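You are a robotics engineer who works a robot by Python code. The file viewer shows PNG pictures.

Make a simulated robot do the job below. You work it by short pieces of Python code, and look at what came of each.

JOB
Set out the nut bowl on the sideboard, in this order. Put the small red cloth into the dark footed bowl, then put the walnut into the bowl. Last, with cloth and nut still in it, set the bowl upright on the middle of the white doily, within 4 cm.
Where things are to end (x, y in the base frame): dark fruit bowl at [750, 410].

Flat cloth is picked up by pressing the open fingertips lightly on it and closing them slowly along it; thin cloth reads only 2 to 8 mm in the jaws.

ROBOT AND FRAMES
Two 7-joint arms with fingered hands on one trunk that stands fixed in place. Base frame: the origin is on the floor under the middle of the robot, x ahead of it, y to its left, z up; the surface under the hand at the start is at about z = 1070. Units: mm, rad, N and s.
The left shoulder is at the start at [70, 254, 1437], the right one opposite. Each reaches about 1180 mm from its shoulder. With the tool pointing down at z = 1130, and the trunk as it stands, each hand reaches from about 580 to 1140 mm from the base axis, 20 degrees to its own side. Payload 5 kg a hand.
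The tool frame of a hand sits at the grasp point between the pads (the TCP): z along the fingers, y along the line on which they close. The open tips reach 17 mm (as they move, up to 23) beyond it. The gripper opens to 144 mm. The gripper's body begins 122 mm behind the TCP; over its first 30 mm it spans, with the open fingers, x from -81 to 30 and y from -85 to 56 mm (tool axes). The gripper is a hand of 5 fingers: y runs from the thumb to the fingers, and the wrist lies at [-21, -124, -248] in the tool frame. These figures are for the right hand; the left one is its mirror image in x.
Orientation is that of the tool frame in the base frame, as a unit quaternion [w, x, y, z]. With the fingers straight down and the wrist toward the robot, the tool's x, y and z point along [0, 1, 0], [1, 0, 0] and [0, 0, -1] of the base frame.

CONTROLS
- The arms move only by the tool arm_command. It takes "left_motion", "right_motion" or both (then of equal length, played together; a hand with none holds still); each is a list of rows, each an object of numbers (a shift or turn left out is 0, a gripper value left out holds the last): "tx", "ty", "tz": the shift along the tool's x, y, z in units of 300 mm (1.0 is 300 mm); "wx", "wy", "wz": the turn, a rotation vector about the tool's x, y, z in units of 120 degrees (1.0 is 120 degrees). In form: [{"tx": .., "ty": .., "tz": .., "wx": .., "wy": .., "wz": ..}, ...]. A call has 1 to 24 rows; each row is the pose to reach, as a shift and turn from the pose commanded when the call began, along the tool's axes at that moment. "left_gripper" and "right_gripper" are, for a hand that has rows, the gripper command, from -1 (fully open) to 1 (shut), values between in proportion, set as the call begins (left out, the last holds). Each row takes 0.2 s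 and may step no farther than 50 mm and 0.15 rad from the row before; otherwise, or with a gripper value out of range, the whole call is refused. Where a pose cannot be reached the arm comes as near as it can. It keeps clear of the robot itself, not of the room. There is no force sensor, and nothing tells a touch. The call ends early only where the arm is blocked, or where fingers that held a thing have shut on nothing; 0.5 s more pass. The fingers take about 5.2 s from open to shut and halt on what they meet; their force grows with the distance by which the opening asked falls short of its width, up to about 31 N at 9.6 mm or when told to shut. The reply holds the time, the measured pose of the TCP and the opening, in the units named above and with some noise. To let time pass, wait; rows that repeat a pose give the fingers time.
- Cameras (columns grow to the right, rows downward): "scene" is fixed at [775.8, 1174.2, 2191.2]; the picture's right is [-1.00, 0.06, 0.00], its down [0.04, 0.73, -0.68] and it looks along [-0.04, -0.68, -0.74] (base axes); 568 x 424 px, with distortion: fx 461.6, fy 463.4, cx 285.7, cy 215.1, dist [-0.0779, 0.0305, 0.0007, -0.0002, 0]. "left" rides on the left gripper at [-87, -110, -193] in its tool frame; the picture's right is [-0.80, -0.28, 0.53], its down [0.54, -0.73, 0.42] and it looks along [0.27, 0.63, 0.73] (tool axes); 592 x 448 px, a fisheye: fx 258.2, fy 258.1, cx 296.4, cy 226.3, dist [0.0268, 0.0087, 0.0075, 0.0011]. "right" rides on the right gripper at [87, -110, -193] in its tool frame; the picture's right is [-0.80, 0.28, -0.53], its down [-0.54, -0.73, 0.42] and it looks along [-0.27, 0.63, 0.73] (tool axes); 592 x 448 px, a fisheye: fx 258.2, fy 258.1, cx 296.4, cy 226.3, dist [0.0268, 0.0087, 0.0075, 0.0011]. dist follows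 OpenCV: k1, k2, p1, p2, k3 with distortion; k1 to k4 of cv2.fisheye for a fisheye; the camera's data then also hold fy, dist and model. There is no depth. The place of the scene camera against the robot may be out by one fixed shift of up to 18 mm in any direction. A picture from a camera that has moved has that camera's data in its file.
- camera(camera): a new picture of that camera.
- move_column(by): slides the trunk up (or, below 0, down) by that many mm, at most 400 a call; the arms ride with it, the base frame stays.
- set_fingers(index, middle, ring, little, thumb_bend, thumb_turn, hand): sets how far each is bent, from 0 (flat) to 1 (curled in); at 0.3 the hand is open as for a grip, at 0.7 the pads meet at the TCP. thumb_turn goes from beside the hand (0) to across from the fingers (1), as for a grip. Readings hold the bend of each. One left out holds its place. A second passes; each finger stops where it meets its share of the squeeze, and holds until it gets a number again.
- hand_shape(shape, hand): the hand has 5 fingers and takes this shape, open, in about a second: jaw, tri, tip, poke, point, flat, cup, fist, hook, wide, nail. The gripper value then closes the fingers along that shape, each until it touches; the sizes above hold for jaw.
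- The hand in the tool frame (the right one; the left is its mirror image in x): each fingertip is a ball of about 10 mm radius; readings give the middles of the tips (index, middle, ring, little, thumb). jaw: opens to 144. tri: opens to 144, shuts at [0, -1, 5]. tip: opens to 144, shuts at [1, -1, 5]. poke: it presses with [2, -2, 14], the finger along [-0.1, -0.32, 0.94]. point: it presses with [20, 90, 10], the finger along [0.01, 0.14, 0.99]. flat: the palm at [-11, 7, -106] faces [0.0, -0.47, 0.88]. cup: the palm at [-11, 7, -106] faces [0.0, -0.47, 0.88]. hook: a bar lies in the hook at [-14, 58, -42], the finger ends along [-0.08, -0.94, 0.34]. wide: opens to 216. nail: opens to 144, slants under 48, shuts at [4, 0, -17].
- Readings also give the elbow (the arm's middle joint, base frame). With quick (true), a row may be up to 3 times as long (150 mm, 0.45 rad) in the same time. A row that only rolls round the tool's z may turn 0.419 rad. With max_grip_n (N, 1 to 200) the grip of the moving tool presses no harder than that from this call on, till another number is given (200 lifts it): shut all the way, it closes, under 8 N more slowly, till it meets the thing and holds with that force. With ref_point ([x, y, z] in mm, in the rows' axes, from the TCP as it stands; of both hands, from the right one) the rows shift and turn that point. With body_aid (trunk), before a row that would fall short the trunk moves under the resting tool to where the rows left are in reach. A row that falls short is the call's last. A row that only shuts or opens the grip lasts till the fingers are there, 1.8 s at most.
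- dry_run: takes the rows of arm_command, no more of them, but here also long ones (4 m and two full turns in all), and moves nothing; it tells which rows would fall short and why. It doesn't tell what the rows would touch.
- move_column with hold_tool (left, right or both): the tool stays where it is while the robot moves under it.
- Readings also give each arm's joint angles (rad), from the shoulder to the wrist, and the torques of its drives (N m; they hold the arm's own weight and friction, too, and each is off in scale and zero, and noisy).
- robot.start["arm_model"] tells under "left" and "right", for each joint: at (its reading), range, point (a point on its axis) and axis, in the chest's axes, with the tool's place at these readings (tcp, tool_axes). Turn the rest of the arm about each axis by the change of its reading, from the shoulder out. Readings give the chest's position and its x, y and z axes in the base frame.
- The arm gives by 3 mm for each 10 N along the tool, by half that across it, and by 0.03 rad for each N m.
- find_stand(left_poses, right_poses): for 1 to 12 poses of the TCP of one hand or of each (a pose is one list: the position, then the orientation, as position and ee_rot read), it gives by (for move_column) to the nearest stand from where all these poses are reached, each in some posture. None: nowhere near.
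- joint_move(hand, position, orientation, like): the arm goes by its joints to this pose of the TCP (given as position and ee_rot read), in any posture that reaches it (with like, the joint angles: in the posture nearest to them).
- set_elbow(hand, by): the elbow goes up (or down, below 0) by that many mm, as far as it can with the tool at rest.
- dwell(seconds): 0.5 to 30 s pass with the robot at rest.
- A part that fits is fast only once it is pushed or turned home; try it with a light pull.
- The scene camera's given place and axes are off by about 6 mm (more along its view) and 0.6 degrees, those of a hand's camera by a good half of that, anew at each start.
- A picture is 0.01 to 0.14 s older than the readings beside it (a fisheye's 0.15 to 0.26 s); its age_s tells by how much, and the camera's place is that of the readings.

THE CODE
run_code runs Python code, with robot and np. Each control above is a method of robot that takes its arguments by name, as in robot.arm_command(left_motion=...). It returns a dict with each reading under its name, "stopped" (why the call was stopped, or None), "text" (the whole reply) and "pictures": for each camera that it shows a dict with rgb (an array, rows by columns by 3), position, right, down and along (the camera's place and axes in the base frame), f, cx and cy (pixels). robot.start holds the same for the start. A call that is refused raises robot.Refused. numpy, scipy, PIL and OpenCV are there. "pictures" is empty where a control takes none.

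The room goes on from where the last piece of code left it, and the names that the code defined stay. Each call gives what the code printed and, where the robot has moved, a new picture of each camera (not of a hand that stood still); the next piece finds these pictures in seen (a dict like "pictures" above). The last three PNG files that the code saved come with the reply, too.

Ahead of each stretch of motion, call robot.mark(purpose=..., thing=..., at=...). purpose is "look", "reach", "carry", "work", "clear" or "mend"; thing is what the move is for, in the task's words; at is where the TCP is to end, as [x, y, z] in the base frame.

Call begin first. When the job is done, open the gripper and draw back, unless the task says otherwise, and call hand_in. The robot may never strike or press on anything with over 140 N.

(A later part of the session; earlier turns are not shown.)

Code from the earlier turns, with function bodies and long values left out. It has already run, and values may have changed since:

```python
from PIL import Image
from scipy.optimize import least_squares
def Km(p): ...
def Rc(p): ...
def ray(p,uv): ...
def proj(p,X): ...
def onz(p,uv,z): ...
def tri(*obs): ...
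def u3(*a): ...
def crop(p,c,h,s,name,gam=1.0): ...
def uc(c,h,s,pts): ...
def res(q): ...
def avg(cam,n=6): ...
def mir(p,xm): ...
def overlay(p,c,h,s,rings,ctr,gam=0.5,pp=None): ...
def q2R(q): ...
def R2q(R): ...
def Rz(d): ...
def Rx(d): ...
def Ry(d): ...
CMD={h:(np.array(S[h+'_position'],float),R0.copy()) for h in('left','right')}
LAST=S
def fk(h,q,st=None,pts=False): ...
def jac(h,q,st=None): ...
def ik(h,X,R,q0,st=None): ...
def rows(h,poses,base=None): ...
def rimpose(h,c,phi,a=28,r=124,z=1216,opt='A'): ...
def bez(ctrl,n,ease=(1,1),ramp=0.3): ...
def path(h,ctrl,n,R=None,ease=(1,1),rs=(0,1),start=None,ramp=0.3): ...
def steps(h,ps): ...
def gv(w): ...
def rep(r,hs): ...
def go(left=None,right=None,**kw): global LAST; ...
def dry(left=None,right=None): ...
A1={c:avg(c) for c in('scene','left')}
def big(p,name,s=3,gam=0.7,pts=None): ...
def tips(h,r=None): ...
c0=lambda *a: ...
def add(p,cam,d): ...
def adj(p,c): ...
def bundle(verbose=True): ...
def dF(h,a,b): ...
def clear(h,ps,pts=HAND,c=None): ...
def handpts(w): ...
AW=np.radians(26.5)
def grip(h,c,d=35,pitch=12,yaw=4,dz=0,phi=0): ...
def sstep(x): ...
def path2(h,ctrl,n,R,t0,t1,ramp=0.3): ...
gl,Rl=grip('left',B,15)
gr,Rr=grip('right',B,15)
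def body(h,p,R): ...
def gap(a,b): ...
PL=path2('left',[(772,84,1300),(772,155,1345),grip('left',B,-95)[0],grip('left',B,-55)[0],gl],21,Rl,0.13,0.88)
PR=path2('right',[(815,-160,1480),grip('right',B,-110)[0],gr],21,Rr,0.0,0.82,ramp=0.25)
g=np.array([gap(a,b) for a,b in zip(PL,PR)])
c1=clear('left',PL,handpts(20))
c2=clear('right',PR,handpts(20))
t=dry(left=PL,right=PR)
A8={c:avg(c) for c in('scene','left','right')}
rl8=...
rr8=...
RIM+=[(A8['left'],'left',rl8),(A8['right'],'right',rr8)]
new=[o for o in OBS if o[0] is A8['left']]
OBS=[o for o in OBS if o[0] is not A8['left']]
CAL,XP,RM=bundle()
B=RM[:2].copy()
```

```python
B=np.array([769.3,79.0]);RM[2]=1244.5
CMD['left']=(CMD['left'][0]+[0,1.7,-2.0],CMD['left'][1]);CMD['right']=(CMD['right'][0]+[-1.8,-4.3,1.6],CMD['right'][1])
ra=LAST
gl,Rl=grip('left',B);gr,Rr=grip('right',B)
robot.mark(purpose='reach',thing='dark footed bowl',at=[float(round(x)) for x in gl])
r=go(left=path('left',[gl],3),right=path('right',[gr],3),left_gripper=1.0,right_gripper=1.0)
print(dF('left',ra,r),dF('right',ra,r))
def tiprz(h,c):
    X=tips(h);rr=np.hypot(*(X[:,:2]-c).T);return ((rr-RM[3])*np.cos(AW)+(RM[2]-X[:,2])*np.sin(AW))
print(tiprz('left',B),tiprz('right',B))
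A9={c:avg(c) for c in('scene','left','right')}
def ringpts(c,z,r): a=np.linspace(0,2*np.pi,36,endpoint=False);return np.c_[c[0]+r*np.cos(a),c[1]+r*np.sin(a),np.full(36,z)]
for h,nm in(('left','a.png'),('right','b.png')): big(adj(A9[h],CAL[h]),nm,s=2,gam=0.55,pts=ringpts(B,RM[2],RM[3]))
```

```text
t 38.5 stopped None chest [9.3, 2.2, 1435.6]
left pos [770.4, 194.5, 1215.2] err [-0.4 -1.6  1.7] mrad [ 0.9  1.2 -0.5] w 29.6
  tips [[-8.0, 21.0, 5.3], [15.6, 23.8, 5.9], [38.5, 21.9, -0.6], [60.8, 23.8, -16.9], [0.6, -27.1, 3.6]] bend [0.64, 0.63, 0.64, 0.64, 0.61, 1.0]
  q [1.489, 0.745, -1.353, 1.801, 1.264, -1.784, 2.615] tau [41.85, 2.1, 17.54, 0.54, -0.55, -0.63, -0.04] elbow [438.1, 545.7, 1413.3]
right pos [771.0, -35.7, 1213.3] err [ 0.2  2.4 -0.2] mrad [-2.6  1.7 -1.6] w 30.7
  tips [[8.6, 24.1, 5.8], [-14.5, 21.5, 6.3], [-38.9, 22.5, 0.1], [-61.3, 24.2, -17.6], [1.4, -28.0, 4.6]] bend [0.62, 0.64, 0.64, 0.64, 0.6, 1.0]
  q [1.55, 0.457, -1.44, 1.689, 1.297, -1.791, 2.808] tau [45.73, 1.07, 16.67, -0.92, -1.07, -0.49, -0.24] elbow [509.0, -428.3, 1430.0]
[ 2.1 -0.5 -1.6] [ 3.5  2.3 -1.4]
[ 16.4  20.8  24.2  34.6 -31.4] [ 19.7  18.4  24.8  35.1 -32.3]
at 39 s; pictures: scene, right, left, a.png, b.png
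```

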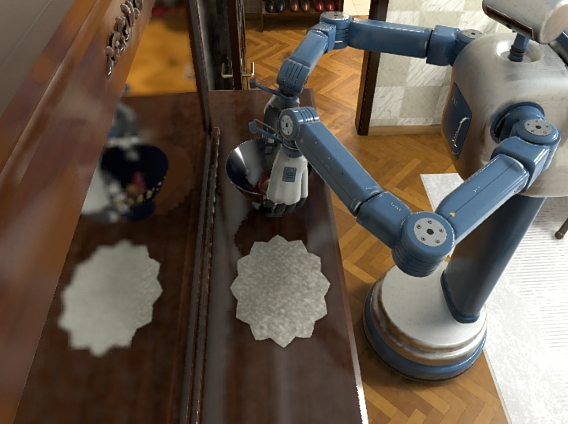

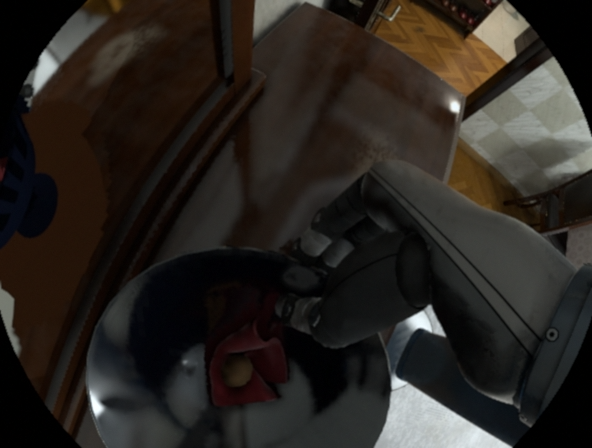

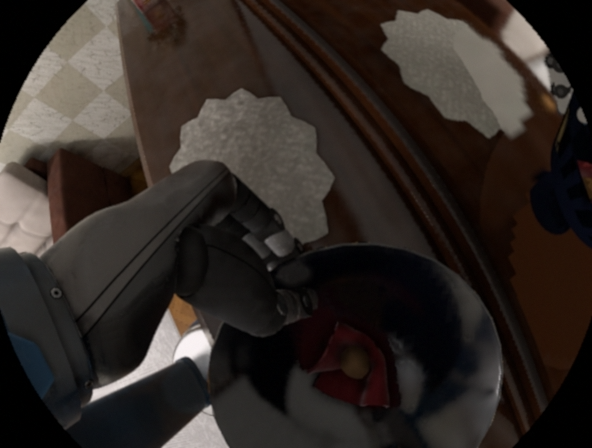

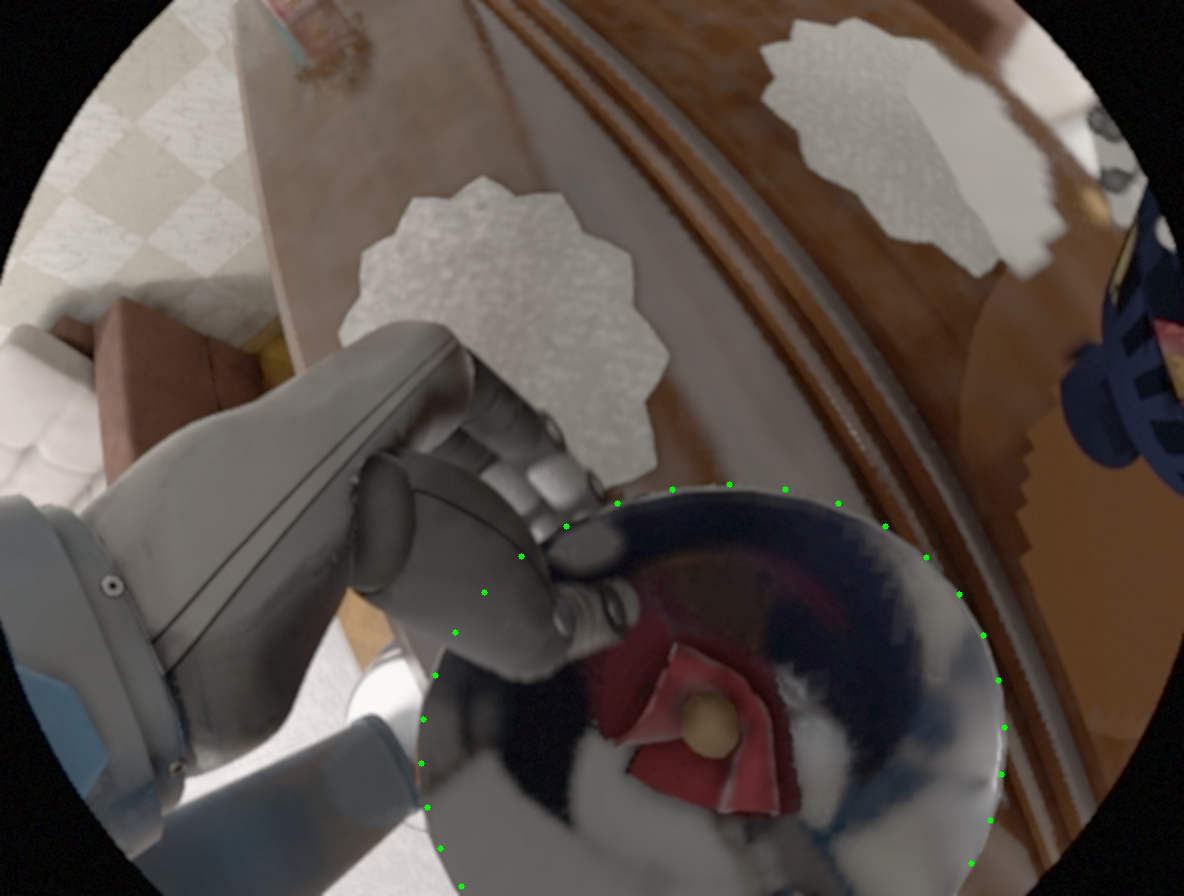

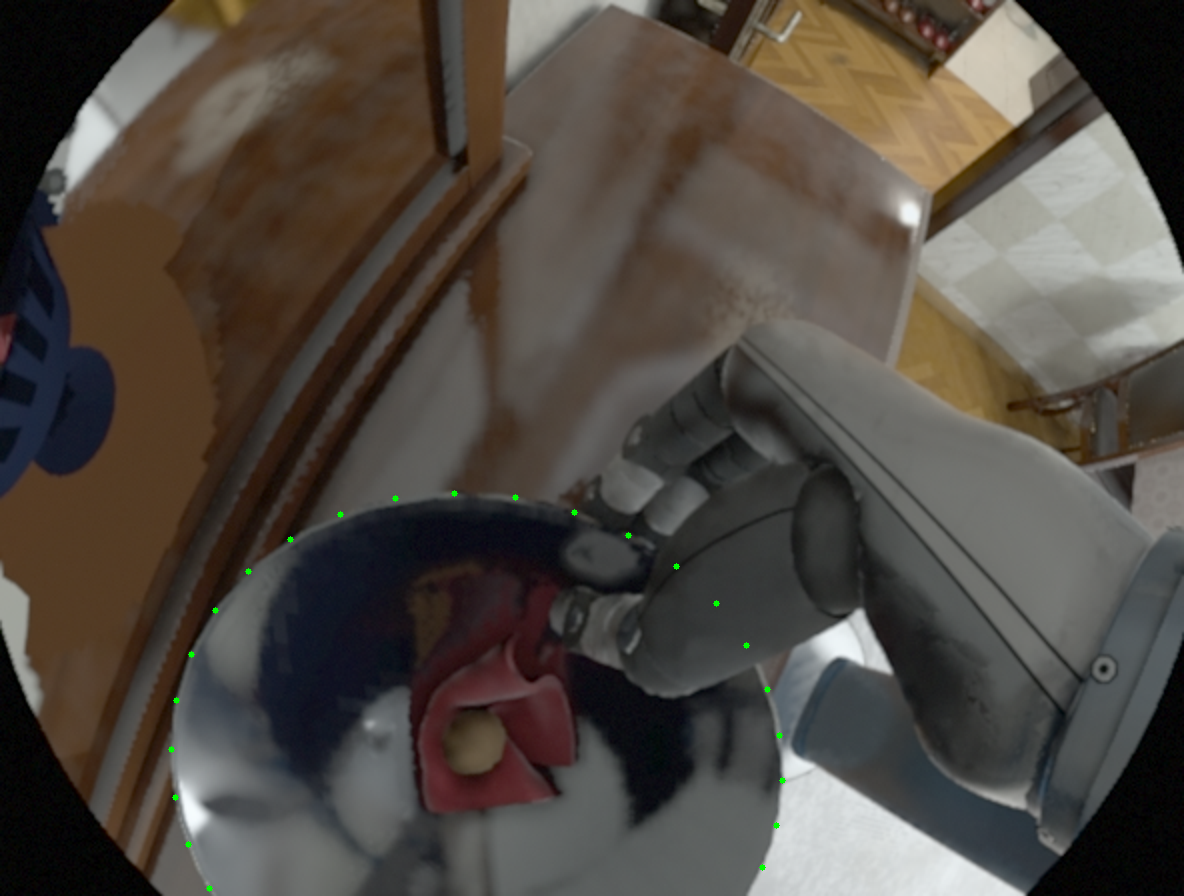

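```python
r=LAST=robot.dwell(seconds=0.5);rep(r,['left','right'])
print(dF('left',ra,r),dF('right',ra,r));print(tiprz('left',B),tiprz('right',B))
A9={c:avg(c,4) for c in('scene','left','right')}
for h,nm in(('left','a.png'),('right','b.png')): big(adj(A9[h],CAL[h]),nm,s=2,gam=0.55,pts=ringpts(B,RM[2],RM[3]))
```

```text
t 39.9 stopped None chest [9.5, 2.2, 1435.6]
left pos [770.5, 194.8, 1215.3] err [-0.3 -1.3  1.8] mrad [ 0.9  1.2 -0.5] w 0.0
  tips [[-7.7, 10.1, 5.5], [16.0, 8.4, 5.5], [39.4, 7.0, -1.0], [59.9, 10.1, -17.4], [-0.5, -11.5, 5.2]] bend [0.7, 0.7, 0.71, 0.71, 0.7, 1.0]
  q [1.489, 0.745, -1.353, 1.799, 1.264, -1.784, 2.613] tau [41.21, 1.6, 17.48, 0.12, -0.47, -0.52, 0.09] elbow [435.5, 544.9, 1415.3]
right pos [770.7, -35.6, 1213.1] err [-0.1  2.5 -0.4] mrad [-2.6  1.7 -1.6] w 0.4
  tips [[9.0, 10.2, 5.7], [-15.3, 7.2, 5.8], [-39.4, 5.9, 0.0], [-60.1, 8.8, -16.6], [0.2, -11.0, 4.5]] bend [0.7, 0.7, 0.71, 0.71, 0.7, 1.0]
  q [1.55, 0.457, -1.44, 1.691, 1.297, -1.791, 2.81] tau [46.91, 0.54, 17.64, -5.06, -0.91, -0.47, -0.16] elbow [509.0, -428.3, 1430.0]
[ 0.8  0.2 -0.5] [-4.1  0.3 -0.6]
[  5.7   5.9  10.5  22.1 -15.7] [  5.8   4.4   9.2  20.8 -15.3]
at 40 s; pictures: scene, right, left, a.png, b.png
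```

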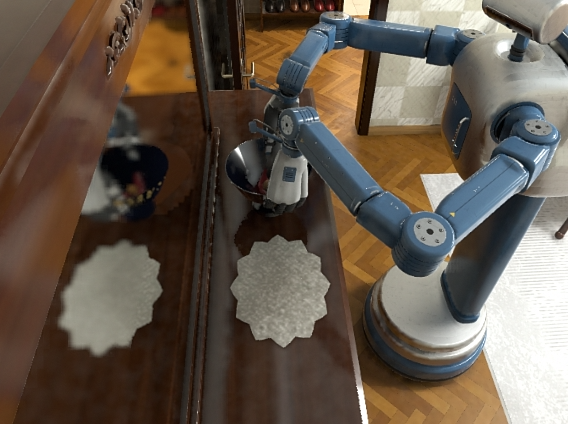

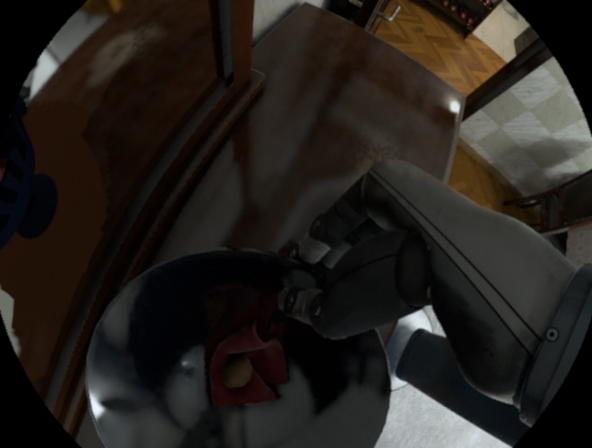

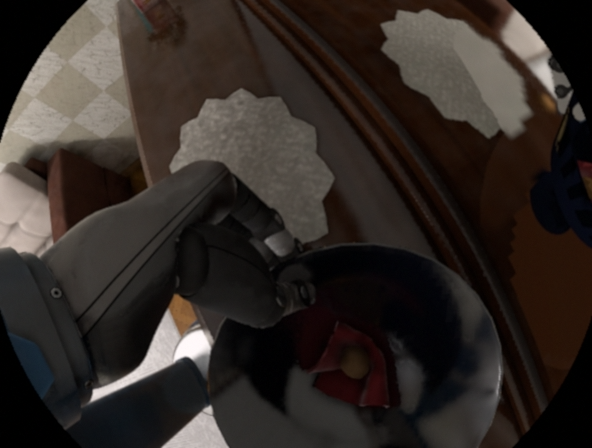

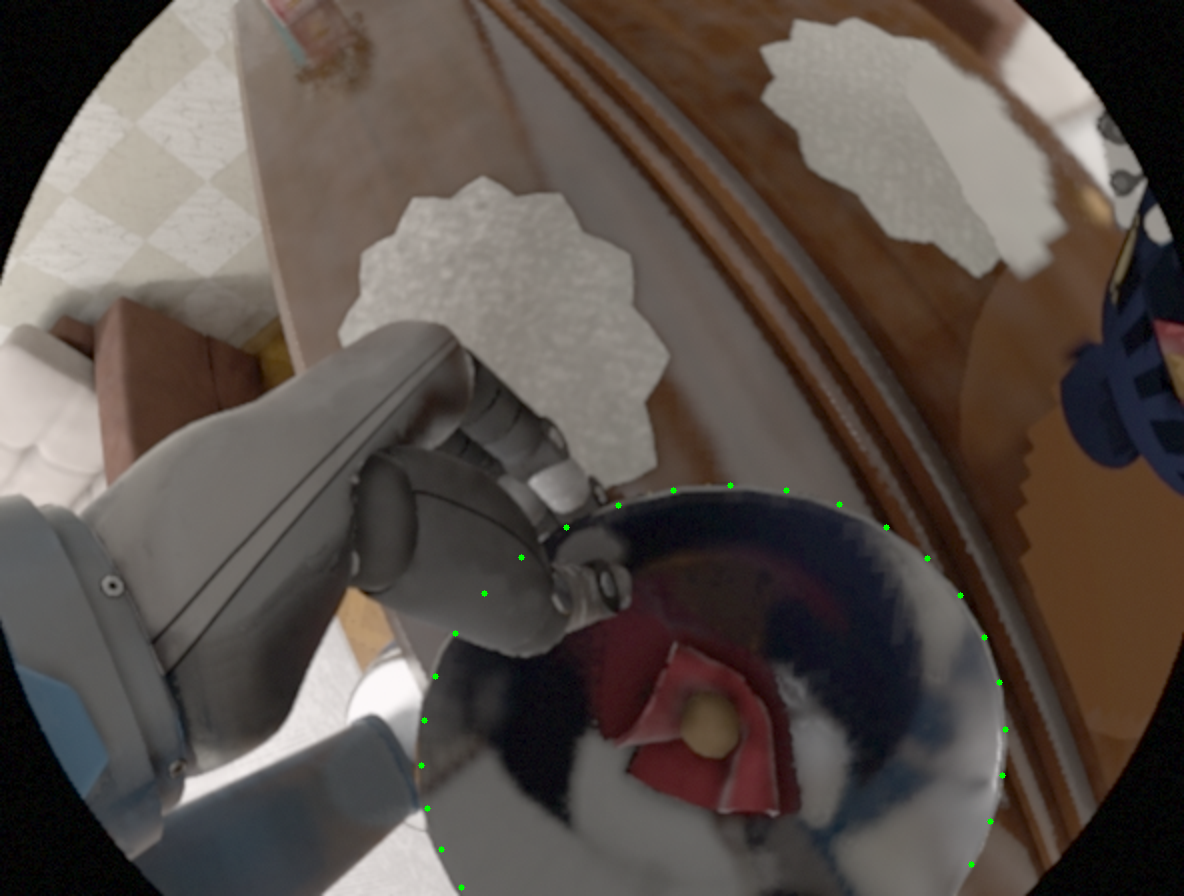

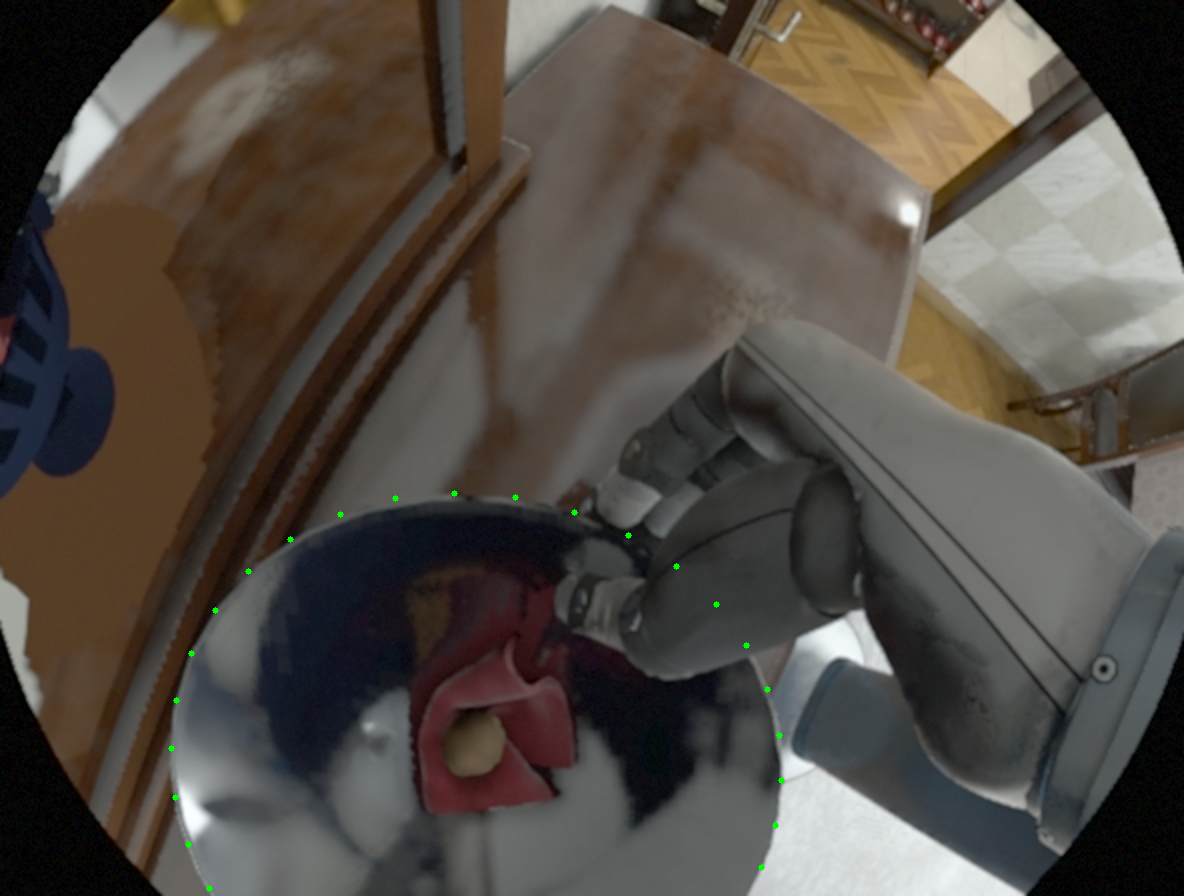

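```python
G0={h:(CMD[h][0].copy(),CMD[h][1].copy()) for h in CMD};rg=LAST
def both(ctrl,n,**k): return {h:path(h,[G0[h][0]+np.array(c,float) for c in ctrl],n,**k) for h in CMD}
G=np.array([749.5,410.]);D=np.r_[G-B,0]
robot.mark(purpose='carry',thing='dark footed bowl',at=[float(round(x)) for x in G0['left'][0]+D])
r=go(**both([(0,0,18),(0,3,30)],5,ramp=0.5))
print(dF('left',rg,r),dF('right',rg,r))
A10={c:avg(c,4) for c in('scene','left','right')}
def pair(a,b,name,box,s=2,gam=0.55):
    ims=[np.array(Image.fromarray((255*(p['rgb']/255.)**gam).astype(np.uint8)).crop(box).resize(((box[2]-box[0])*s,(box[3]-box[1])*s),Image.BICUBIC)) for p in(a,b)]
    g=[i.mean(2).astype(np.uint8) for i in ims]
    Image.fromarray(np.hstack([ims[1],np.dstack([g[0],g[1],g[1]])])).save(name)
pair(A9['left'],A10['left'],'a.png',(190,130,592,448));pair(A9['right'],A10['right'],'b.png',(0,130,402,448));pair(A9['scene'],A10['scene'],'c.png',(80,100,340,260),3)
```

```text
t 41.4 stopped None chest [11.3, 0.8, 1433.3]
left pos [771.5, 198.6, 1243.6] err [ 0.7 -0.5  0.1] mrad [ 5.2 -1.7 -3.5] w 0.0
  tips [[-8.5, 8.9, 6.2], [14.6, 6.8, 5.2], [39.4, 3.6, 0.2], [60.6, 7.0, -17.4], [0.4, -8.9, 2.9]] bend [0.7, 0.71, 0.71, 0.71, 0.71, 1.0]
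  q [1.538, 0.747, -1.351, 1.798, 1.302, -1.81, 2.606] tau [44.43, 1.83, 19.62, -1.12, -1.07, -0.61, 0.29] elbow [437.1, 546.2, 1430.7]
right pos [772.8, -33.5, 1243.5] err [ 2.   1.6 -0. ] mrad [-6.8  6.2 -3.1] w 0.4
  tips [[15.5, 6.2, 6.3], [-15.7, 4.9, 5.4], [-38.9, 1.9, -0.3], [-59.9, 5.8, -16.8], [2.1, -8.4, 3.1]] bend [0.7, 0.71, 0.71, 0.71, 0.7, 1.0]
  q [1.597, 0.445, -1.428, 1.672, 1.342, -1.822, 2.805] tau [49.39, 1.95, 20.43, -3.3, -1.38, -0.36, -0.29] elbow [508.8, -424.3, 1448.9]
[-2.3 -0.5 -3.9] [ 3.5  2.  -5.4]
at 41 s; pictures: scene, right, left, a.png, b.png, c.png
```

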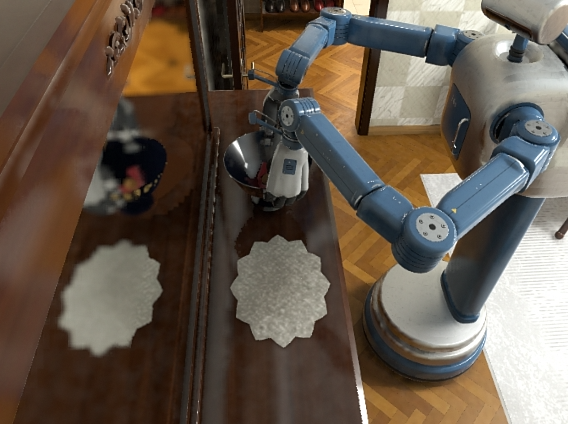

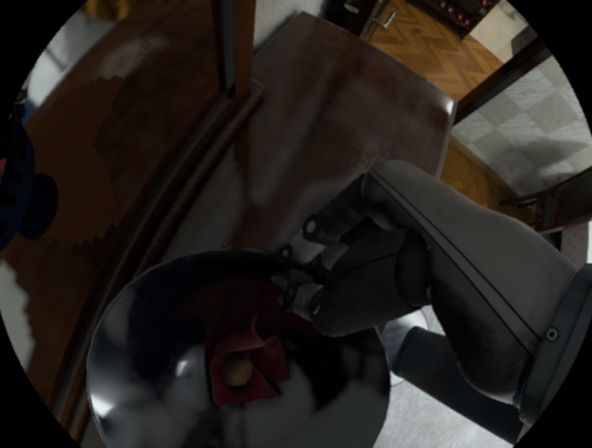

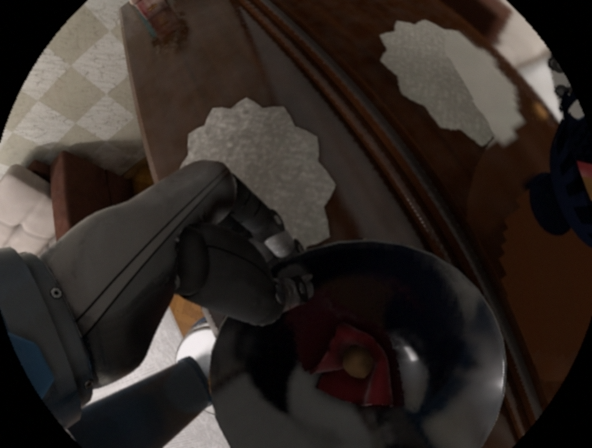

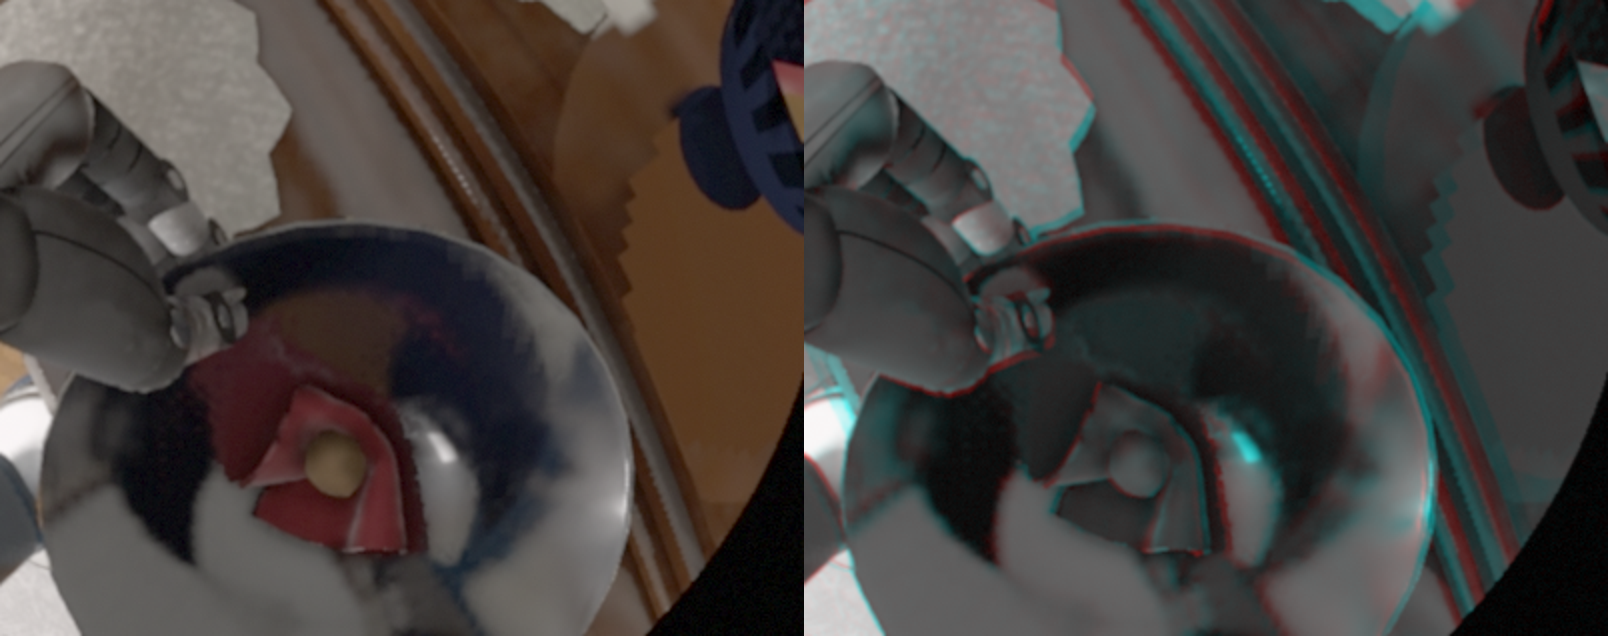

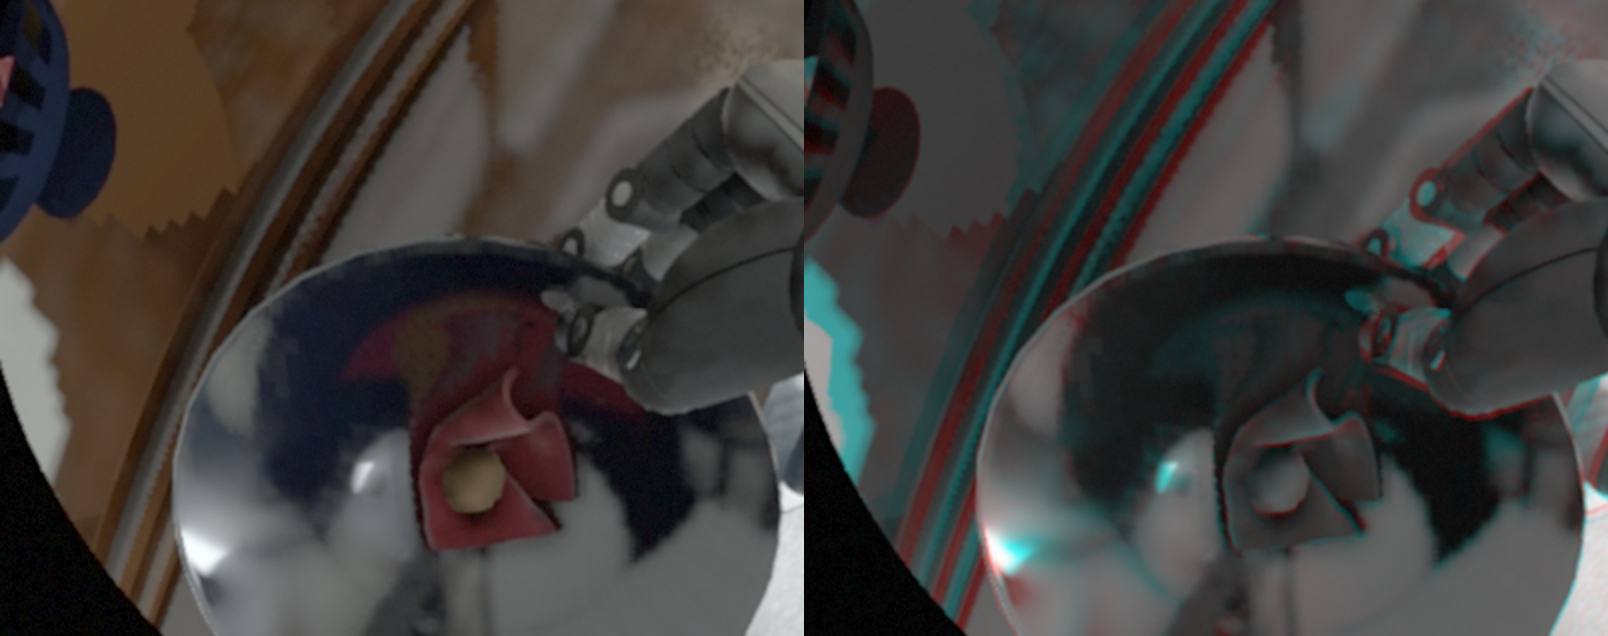

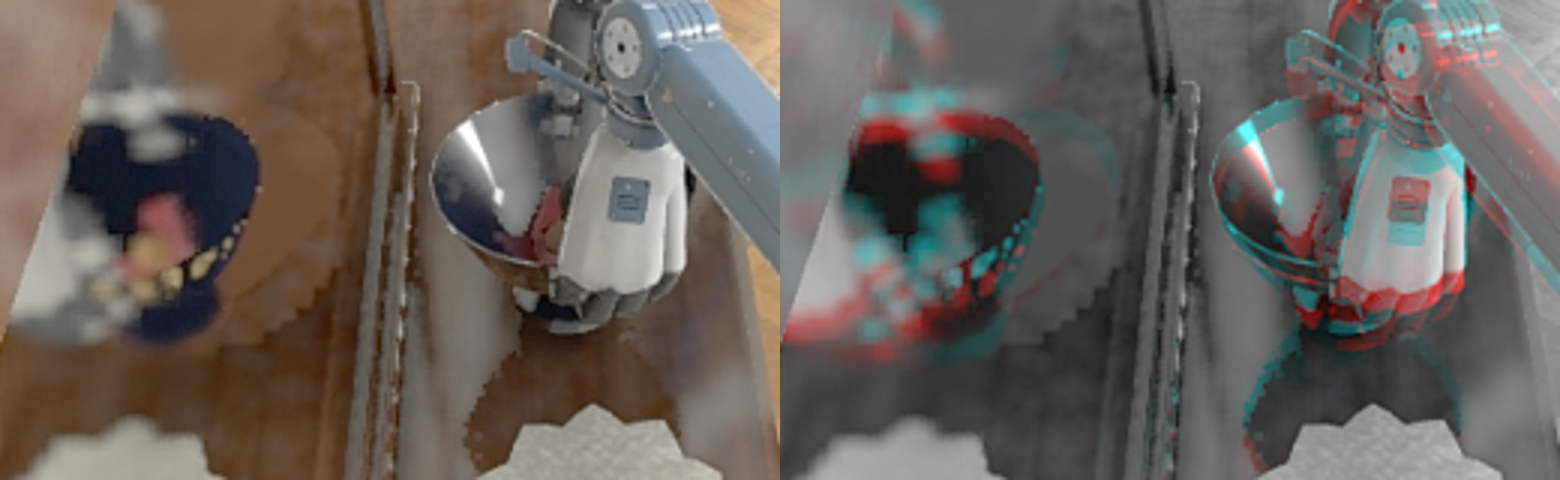

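```python
D=np.r_[G-B,0]+[-1.5,0,0]
P=both([(0,20,42),D*0.6+[0,0,45],D+[0,0,50],D+[0,0,32],D+[0,0,14]],15,ramp=0.38)
for h in P: P[h]=P[h][:-1]+[(G0[h][0]+D+[0,0,z],G0[h][1]) for z in(11,5.5,2,0.5)]
print(np.array([p for p,R in P['left']])-G0['left'][0]);t=dry(**P)
assert t.startswith('every')
rl=LAST
r=go(**P)
A11={c:avg(c,4) for c in('scene','left','right')}
pair(A10['left'],A11['left'],'a.png',(190,130,592,448));pair(A10['right'],A11['right'],'b.png',(0,130,402,448));crop(A11['scene'],(200,270),150,4,'c.png',0.6)
```

```text
[[ -0.1   6.9  31.7]
 [ -0.7  19.3  34.3]
 [ -1.9  39.1  36.7]
 [ -3.6  64.7  38.7]
 [ -5.5  94.3  40.4]
 [ -7.6 125.6  41.7]
 [ -9.7 157.1  42.6]
 [-11.8 188.5  43. ]
 [-13.9 219.9  42.8]
 [-16.  251.2  41.9]
 [-18.  280.8  39.9]
 [-19.7 306.3  36. ]
 [-20.9 324.7  28.9]
 [-21.3 330.9  18.3]
 [-21.3 331.   11. ]
 [-21.3 331.    5.5]
 [-21.3 331.    2. ]
 [-21.3 331.    0.5]]
[(np.float64(31.5), 0.0), (np.float64(31.5), 0.0)]
every row is in reach
left fingertips at the last pose, as now bent (base frame): [[758.0, 532.0, 1207.0], [735.0, 530.0, 1204.0], [711.0, 529.0, 1204.0], [687.0, 539.0, 1213.0], [748.0, 518.0, 1215.0]]
right fingertips at the last pose, as now bent (base frame): [[767.0, 292.0, 1210.0], [735.0, 294.0, 1204.0], [712.0, 294.0, 1204.0], [688.0, 284.0, 1213.0], [751.0, 305.0, 1216.0]]
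t 45.5 stopped None chest [7.4, 4.4, 1436.0]
left pos [748.3, 527.4, 1216.4] err [-1.2  0.3  2.4] mrad [ 5.2  0.3 -3.9] w 0.0
  tips [[-8.7, 8.9, 6.3], [14.6, 6.8, 5.2], [39.4, 3.6, 0.2], [60.6, 7.0, -17.4], [0.4, -8.9, 2.9]] bend [0.7, 0.71, 0.71, 0.71, 0.72, 1.0]
  q [1.449, 1.222, -1.306, 1.695, 1.285, -1.611, 2.058] tau [32.09, 4.68, 18.02, -0.93, -1.04, 0.2, 0.41] elbow [261.1, 682.3, 1424.1]
right pos [749.3, 295.6, 1214.9] err [-0.2  2.7  0.9] mrad [-2.9  3.2  0.8] w 0.4
  tips [[8.4, 6.6, 5.9], [-15.7, 5.9, 5.4], [-38.9, 1.9, -0.3], [-59.9, 5.8, -16.8], [-1.3, -9.1, 2.5]] bend [0.7, 0.71, 0.71, 0.71, 0.7, 1.0]
  q [1.655, -0.218, -1.569, 1.098, 1.395, -1.71, 2.918] tau [47.04, 2.63, 16.36, -3.55, -1.07, -0.69, -0.05] elbow [517.5, -119.6, 1475.0]
at 45 s; pictures: scene, right, left, a.png, b.png, c.png
```

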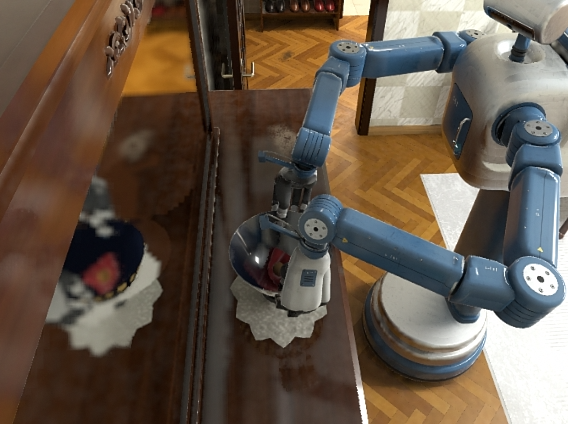

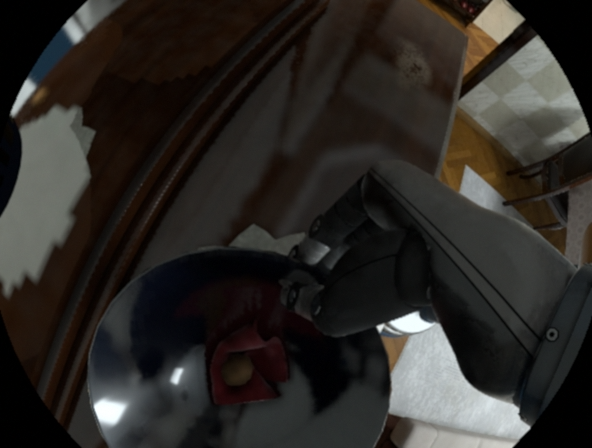

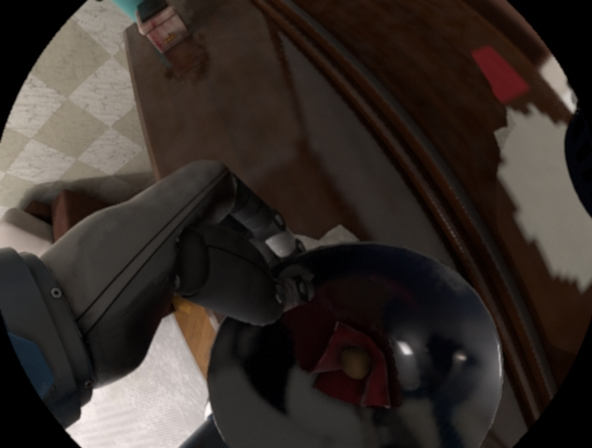

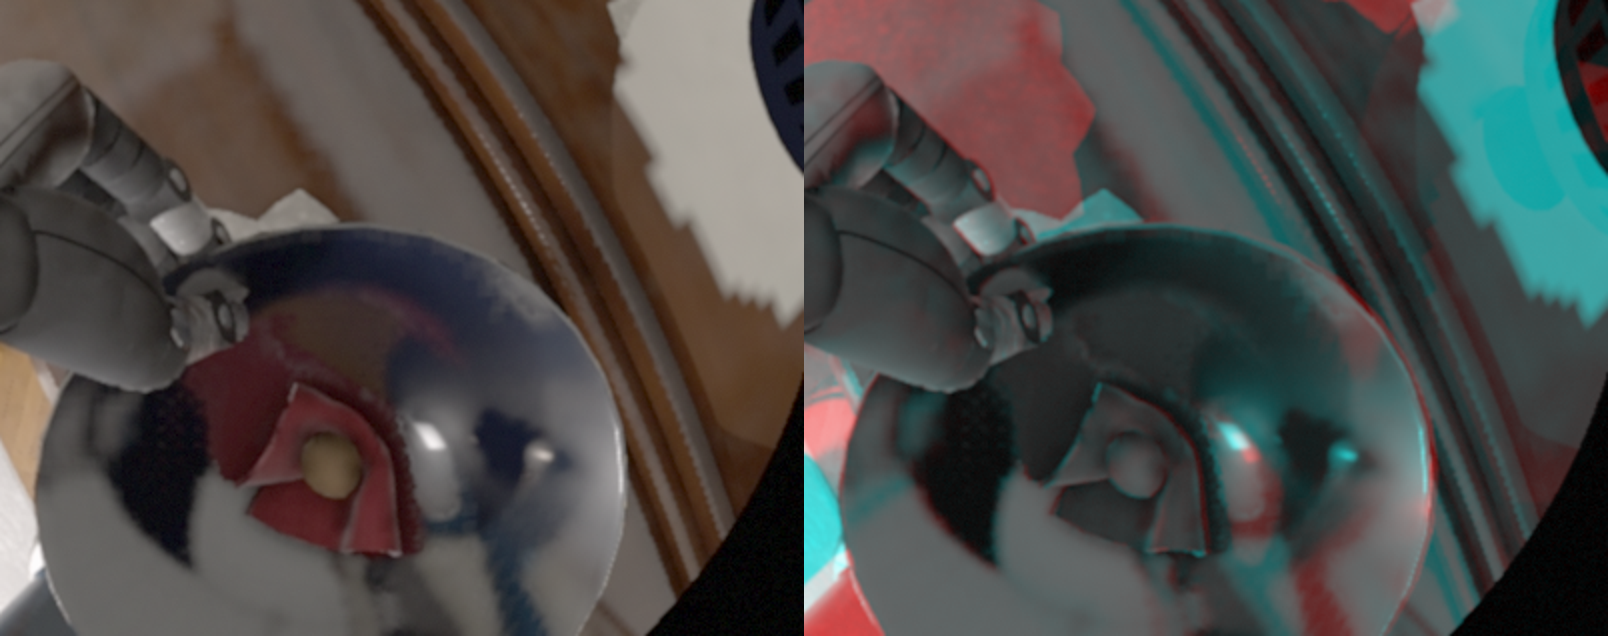

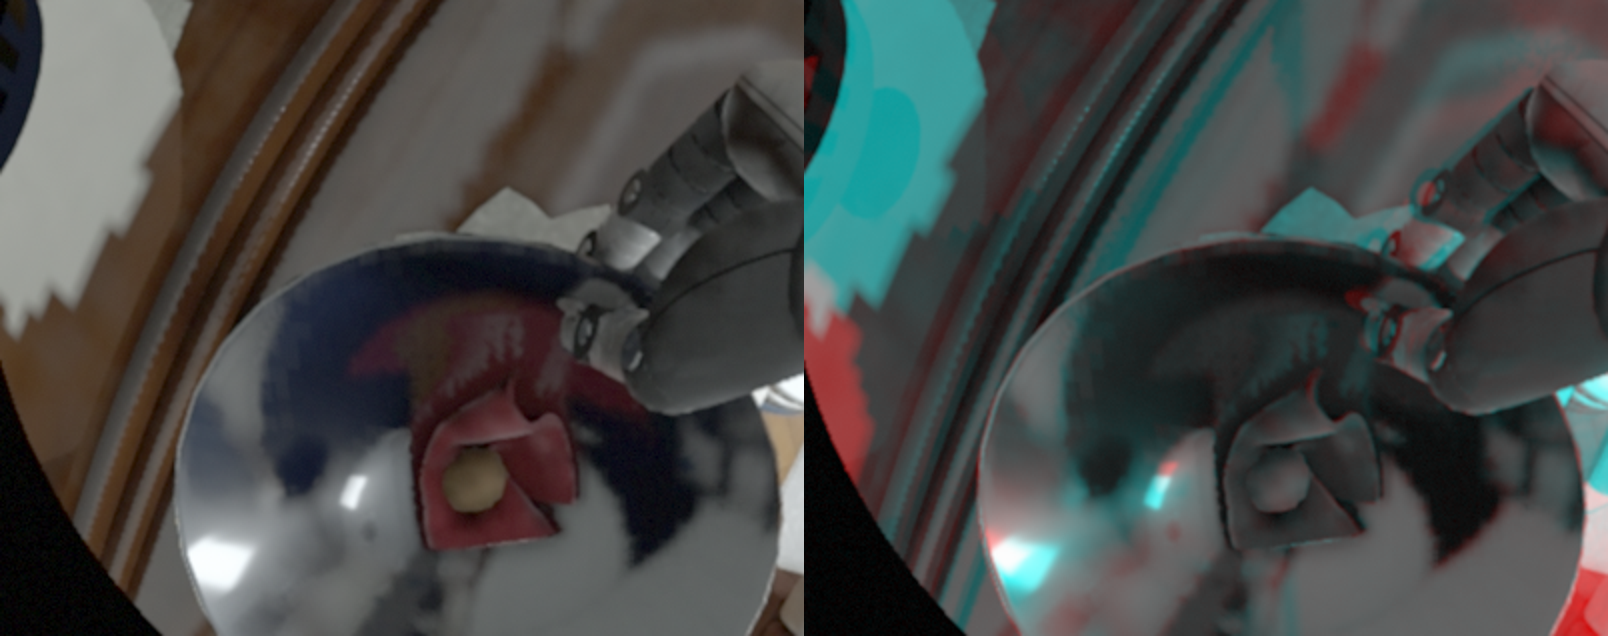

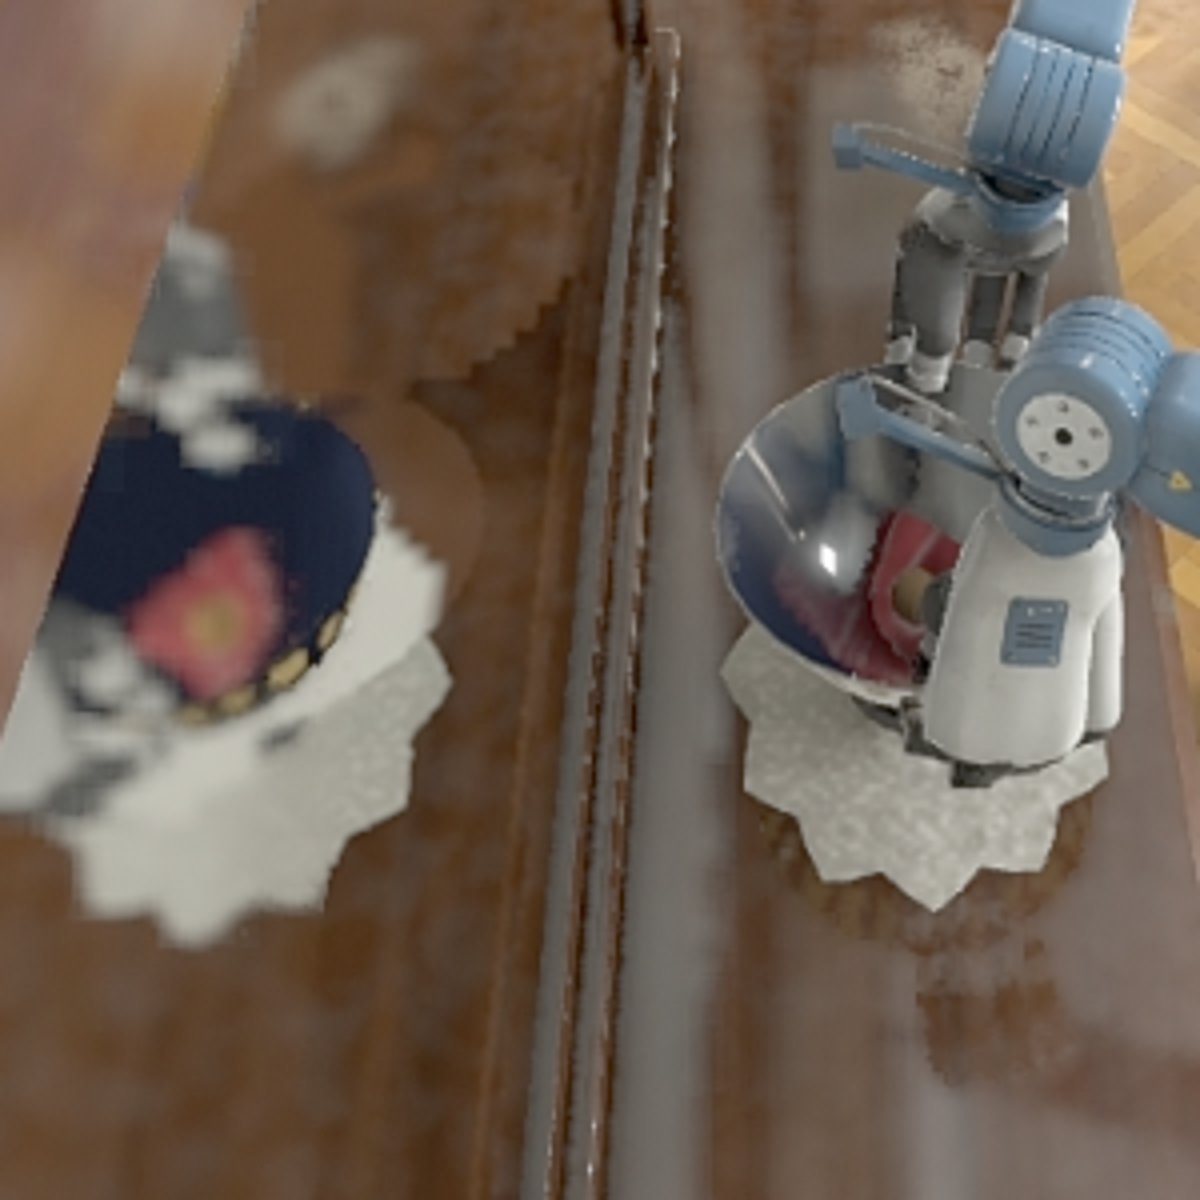

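```python
robot.mark(purpose='clear',thing='dark footed bowl',at=[680,650,1390])
r=go(left=[CMD['left']],right=[CMD['right']],left_gripper=gv(55),right_gripper=gv(55))
print(tiprz('left',G),tiprz('right',G))
PL=path2('left',[grip('left',G,-50)[0],grip('left',G,-110)[0],(680,650,1390)],11,Rz(-25)@CMD['left'][1],0.3,1.0,ramp=0.4)
PR=path2('right',[grip('right',G,-50)[0],grip('right',G,-110)[0],(690,130,1390)],11,Rz(35)@CMD['right'][1],0.3,1.0,ramp=0.4)
print(clear('left',PL,handpts(15),G),clear('right',PR,handpts(15),G),np.array([gap(a,b) for a,b in zip(PL,PR)]));t=dry(left=PL,right=PR)
```

```text
t 48.2 stopped None chest [7.7, 4.9, 1435.9]
left pos [748.9, 526.4, 1215.5] err [-0.6 -0.7  1.5] mrad [0.7 1.7 1.4] w 55.1
  tips [[-7.8, 37.8, 6.8], [14.7, 37.5, 5.7], [39.5, 38.4, 0.0], [60.6, 41.2, -16.7], [0.5, -37.9, 4.4]] bend [0.55, 0.55, 0.55, 0.55, 0.55, 1.0]
  q [1.447, 1.218, -1.306, 1.693, 1.285, -1.613, 2.065] tau [32.82, 4.03, 17.23, -0.05, -0.78, -0.09, 0.05] elbow [264.2, 682.5, 1423.1]
right pos [749.8, 296.4, 1215.1] err [0.3 3.5 1.1] mrad [-0.7  3.6 -1. ] w 55.7
  tips [[9.0, 38.1, 5.6], [-15.9, 37.5, 4.7], [-38.8, 37.8, 0.2], [-61.0, 39.7, -17.7], [0.3, -39.0, 3.8]] bend [0.55, 0.55, 0.55, 0.55, 0.54, 1.0]
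  q [1.653, -0.218, -1.567, 1.096, 1.395, -1.71, 2.918] tau [46.14, 2.57, 13.89, -6.13, -1.01, -0.85, -0.16] elbow [519.3, -118.6, 1473.6]
[ 33.8  35.   41.2  51.6 -41.5] [ 31.8  32.8  38.   48.  -45. ]
[ 27.  28.  28.  36.  59.  85. 110. 134. 153. 164. 168.] [ 27.  28.  28.  41.  65.  93. 122. 148. 169. 183. 188.] [106.9 121.4 143.9 173.3 208.7 248.7 292.  335.1 371.9 397.  406. ]
[(np.float64(30.2), 0.073), (np.float64(32.9), 0.102)]
every row is in reach
left fingertips at the last pose, as now bent (base frame): [[703.0, 673.0, 1370.0], [682.0, 682.0, 1366.0], [661.0, 694.0, 1365.0], [642.0, 713.0, 1374.0], [662.0, 618.0, 1404.0]]
right fingertips at the last pose, as now bent (base frame): [[718.0, 114.0, 1370.0], [698.0, 100.0, 1366.0], [680.0, 85.0, 1365.0], [664.0, 64.0, 1374.0], [667.0, 161.0, 1404.0]]
at 48 s; pictures: scene, right, left
```

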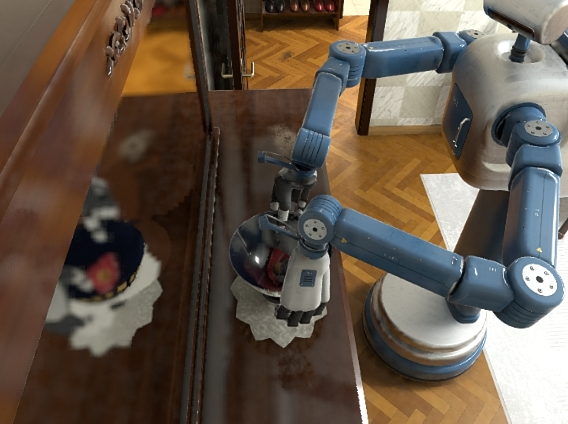

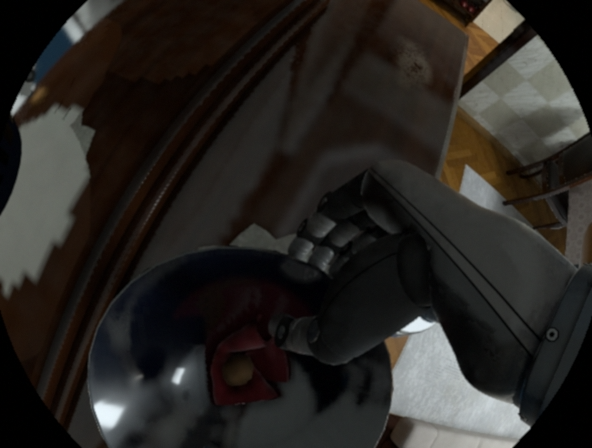

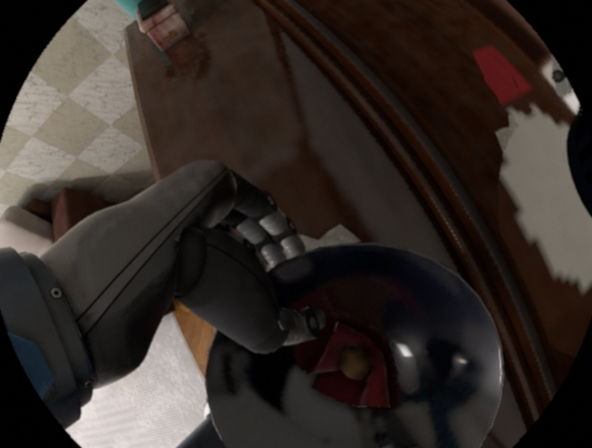

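```python
PL=path2('left',[grip('left',G,-50)[0],grip('left',G,-110)[0],(590,660,1380)],12,Rz(-35)@CMD['left'][1],0.3,1.0,ramp=0.4)
PR=path2('right',[grip('right',G,-50)[0],grip('right',G,-110)[0],(670,110,1380)],12,Rz(35)@CMD['right'][1],0.3,1.0,ramp=0.4)
c1,c2=clear('left',PL,handpts(15),G),clear('right',PR,handpts(15),G);print(c1,c2);t=dry(left=PL,right=PR)
assert t.startswith('every') and min(c1.min(),c2.min())>20
robot.mark(purpose='clear',thing='dark footed bowl',at=[590,660,1380])
r=go(left=PL,right=PR,left_gripper=-1.0,right_gripper=-1.0)
A12=avg('scene',4);pa=adj(A12,CAL['scene'])
Image.fromarray(overlay(pa,(280,280),75,8,[(RM[3],RM[2]+1),(60,1072)],[750,410],0.6)).save('a.png')
pair(A1['scene'],A12,'b.png',(200,120,360,370),4)
```

```text
[ 27.  28.  28.  40.  64.  90. 114. 135. 156. 173. 182. 185.] [ 27.  29.  29.  36.  58.  85. 112. 137. 160. 179. 192. 196.]
[(np.float64(34.4), 0.094), (np.float64(32.3), 0.094)]
every row is in reach
left fingertips at the last pose, as now bent (base frame): [[617.0, 679.0, 1360.0], [597.0, 691.0, 1356.0], [579.0, 707.0, 1355.0], [564.0, 729.0, 1364.0], [567.0, 631.0, 1394.0]]
right fingertips at the last pose, as now bent (base frame): [[699.0, 94.0, 1360.0], [678.0, 80.0, 1356.0], [660.0, 65.0, 1355.0], [644.0, 44.0, 1364.0], [648.0, 141.0, 1394.0]]
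t 51.8 stopped None chest [6.1, 5.2, 1436.6]
left pos [590.4, 660.3, 1381.3] err [0.4 0.3 1.3] mrad [-0.1  2.1 -0.4] w 143.7
  tips [[-9.7, 81.7, 4.3], [16.3, 82.0, 4.7], [39.5, 82.6, -0.4], [61.3, 79.8, -27.5], [-0.3, -82.6, 2.6]] bend [0.3, 0.3, 0.3, 0.3, 0.31, 0.97]
  q [1.627, 1.506, -1.152, 1.635, 1.538, -1.772, 1.126] tau [21.73, -1.86, 17.2, -0.44, 0.03, 0.9, 0.04] elbow [130.1, 718.8, 1454.7]
right pos [671.0, 111.8, 1381.0] err [1.  1.8 1. ] mrad [-0.6  3.4  2.7] w 142.5
  tips [[9.5, 81.1, 4.9], [-16.0, 82.2, 6.2], [-38.0, 83.3, 1.1], [-61.1, 79.2, -26.1], [0.4, -83.6, 2.8]] bend [0.3, 0.3, 0.3, 0.3, 0.31, 0.97]
  q [1.854, 0.295, -1.447, 1.693, 1.587, -1.719, 2.405] tau [40.72, 3.2, 16.77, -8.63, -1.23, -0.09, -0.02] elbow [509.2, -360.1, 1568.8]
at 52 s; pictures: scene, right, left, a.png, b.png
```

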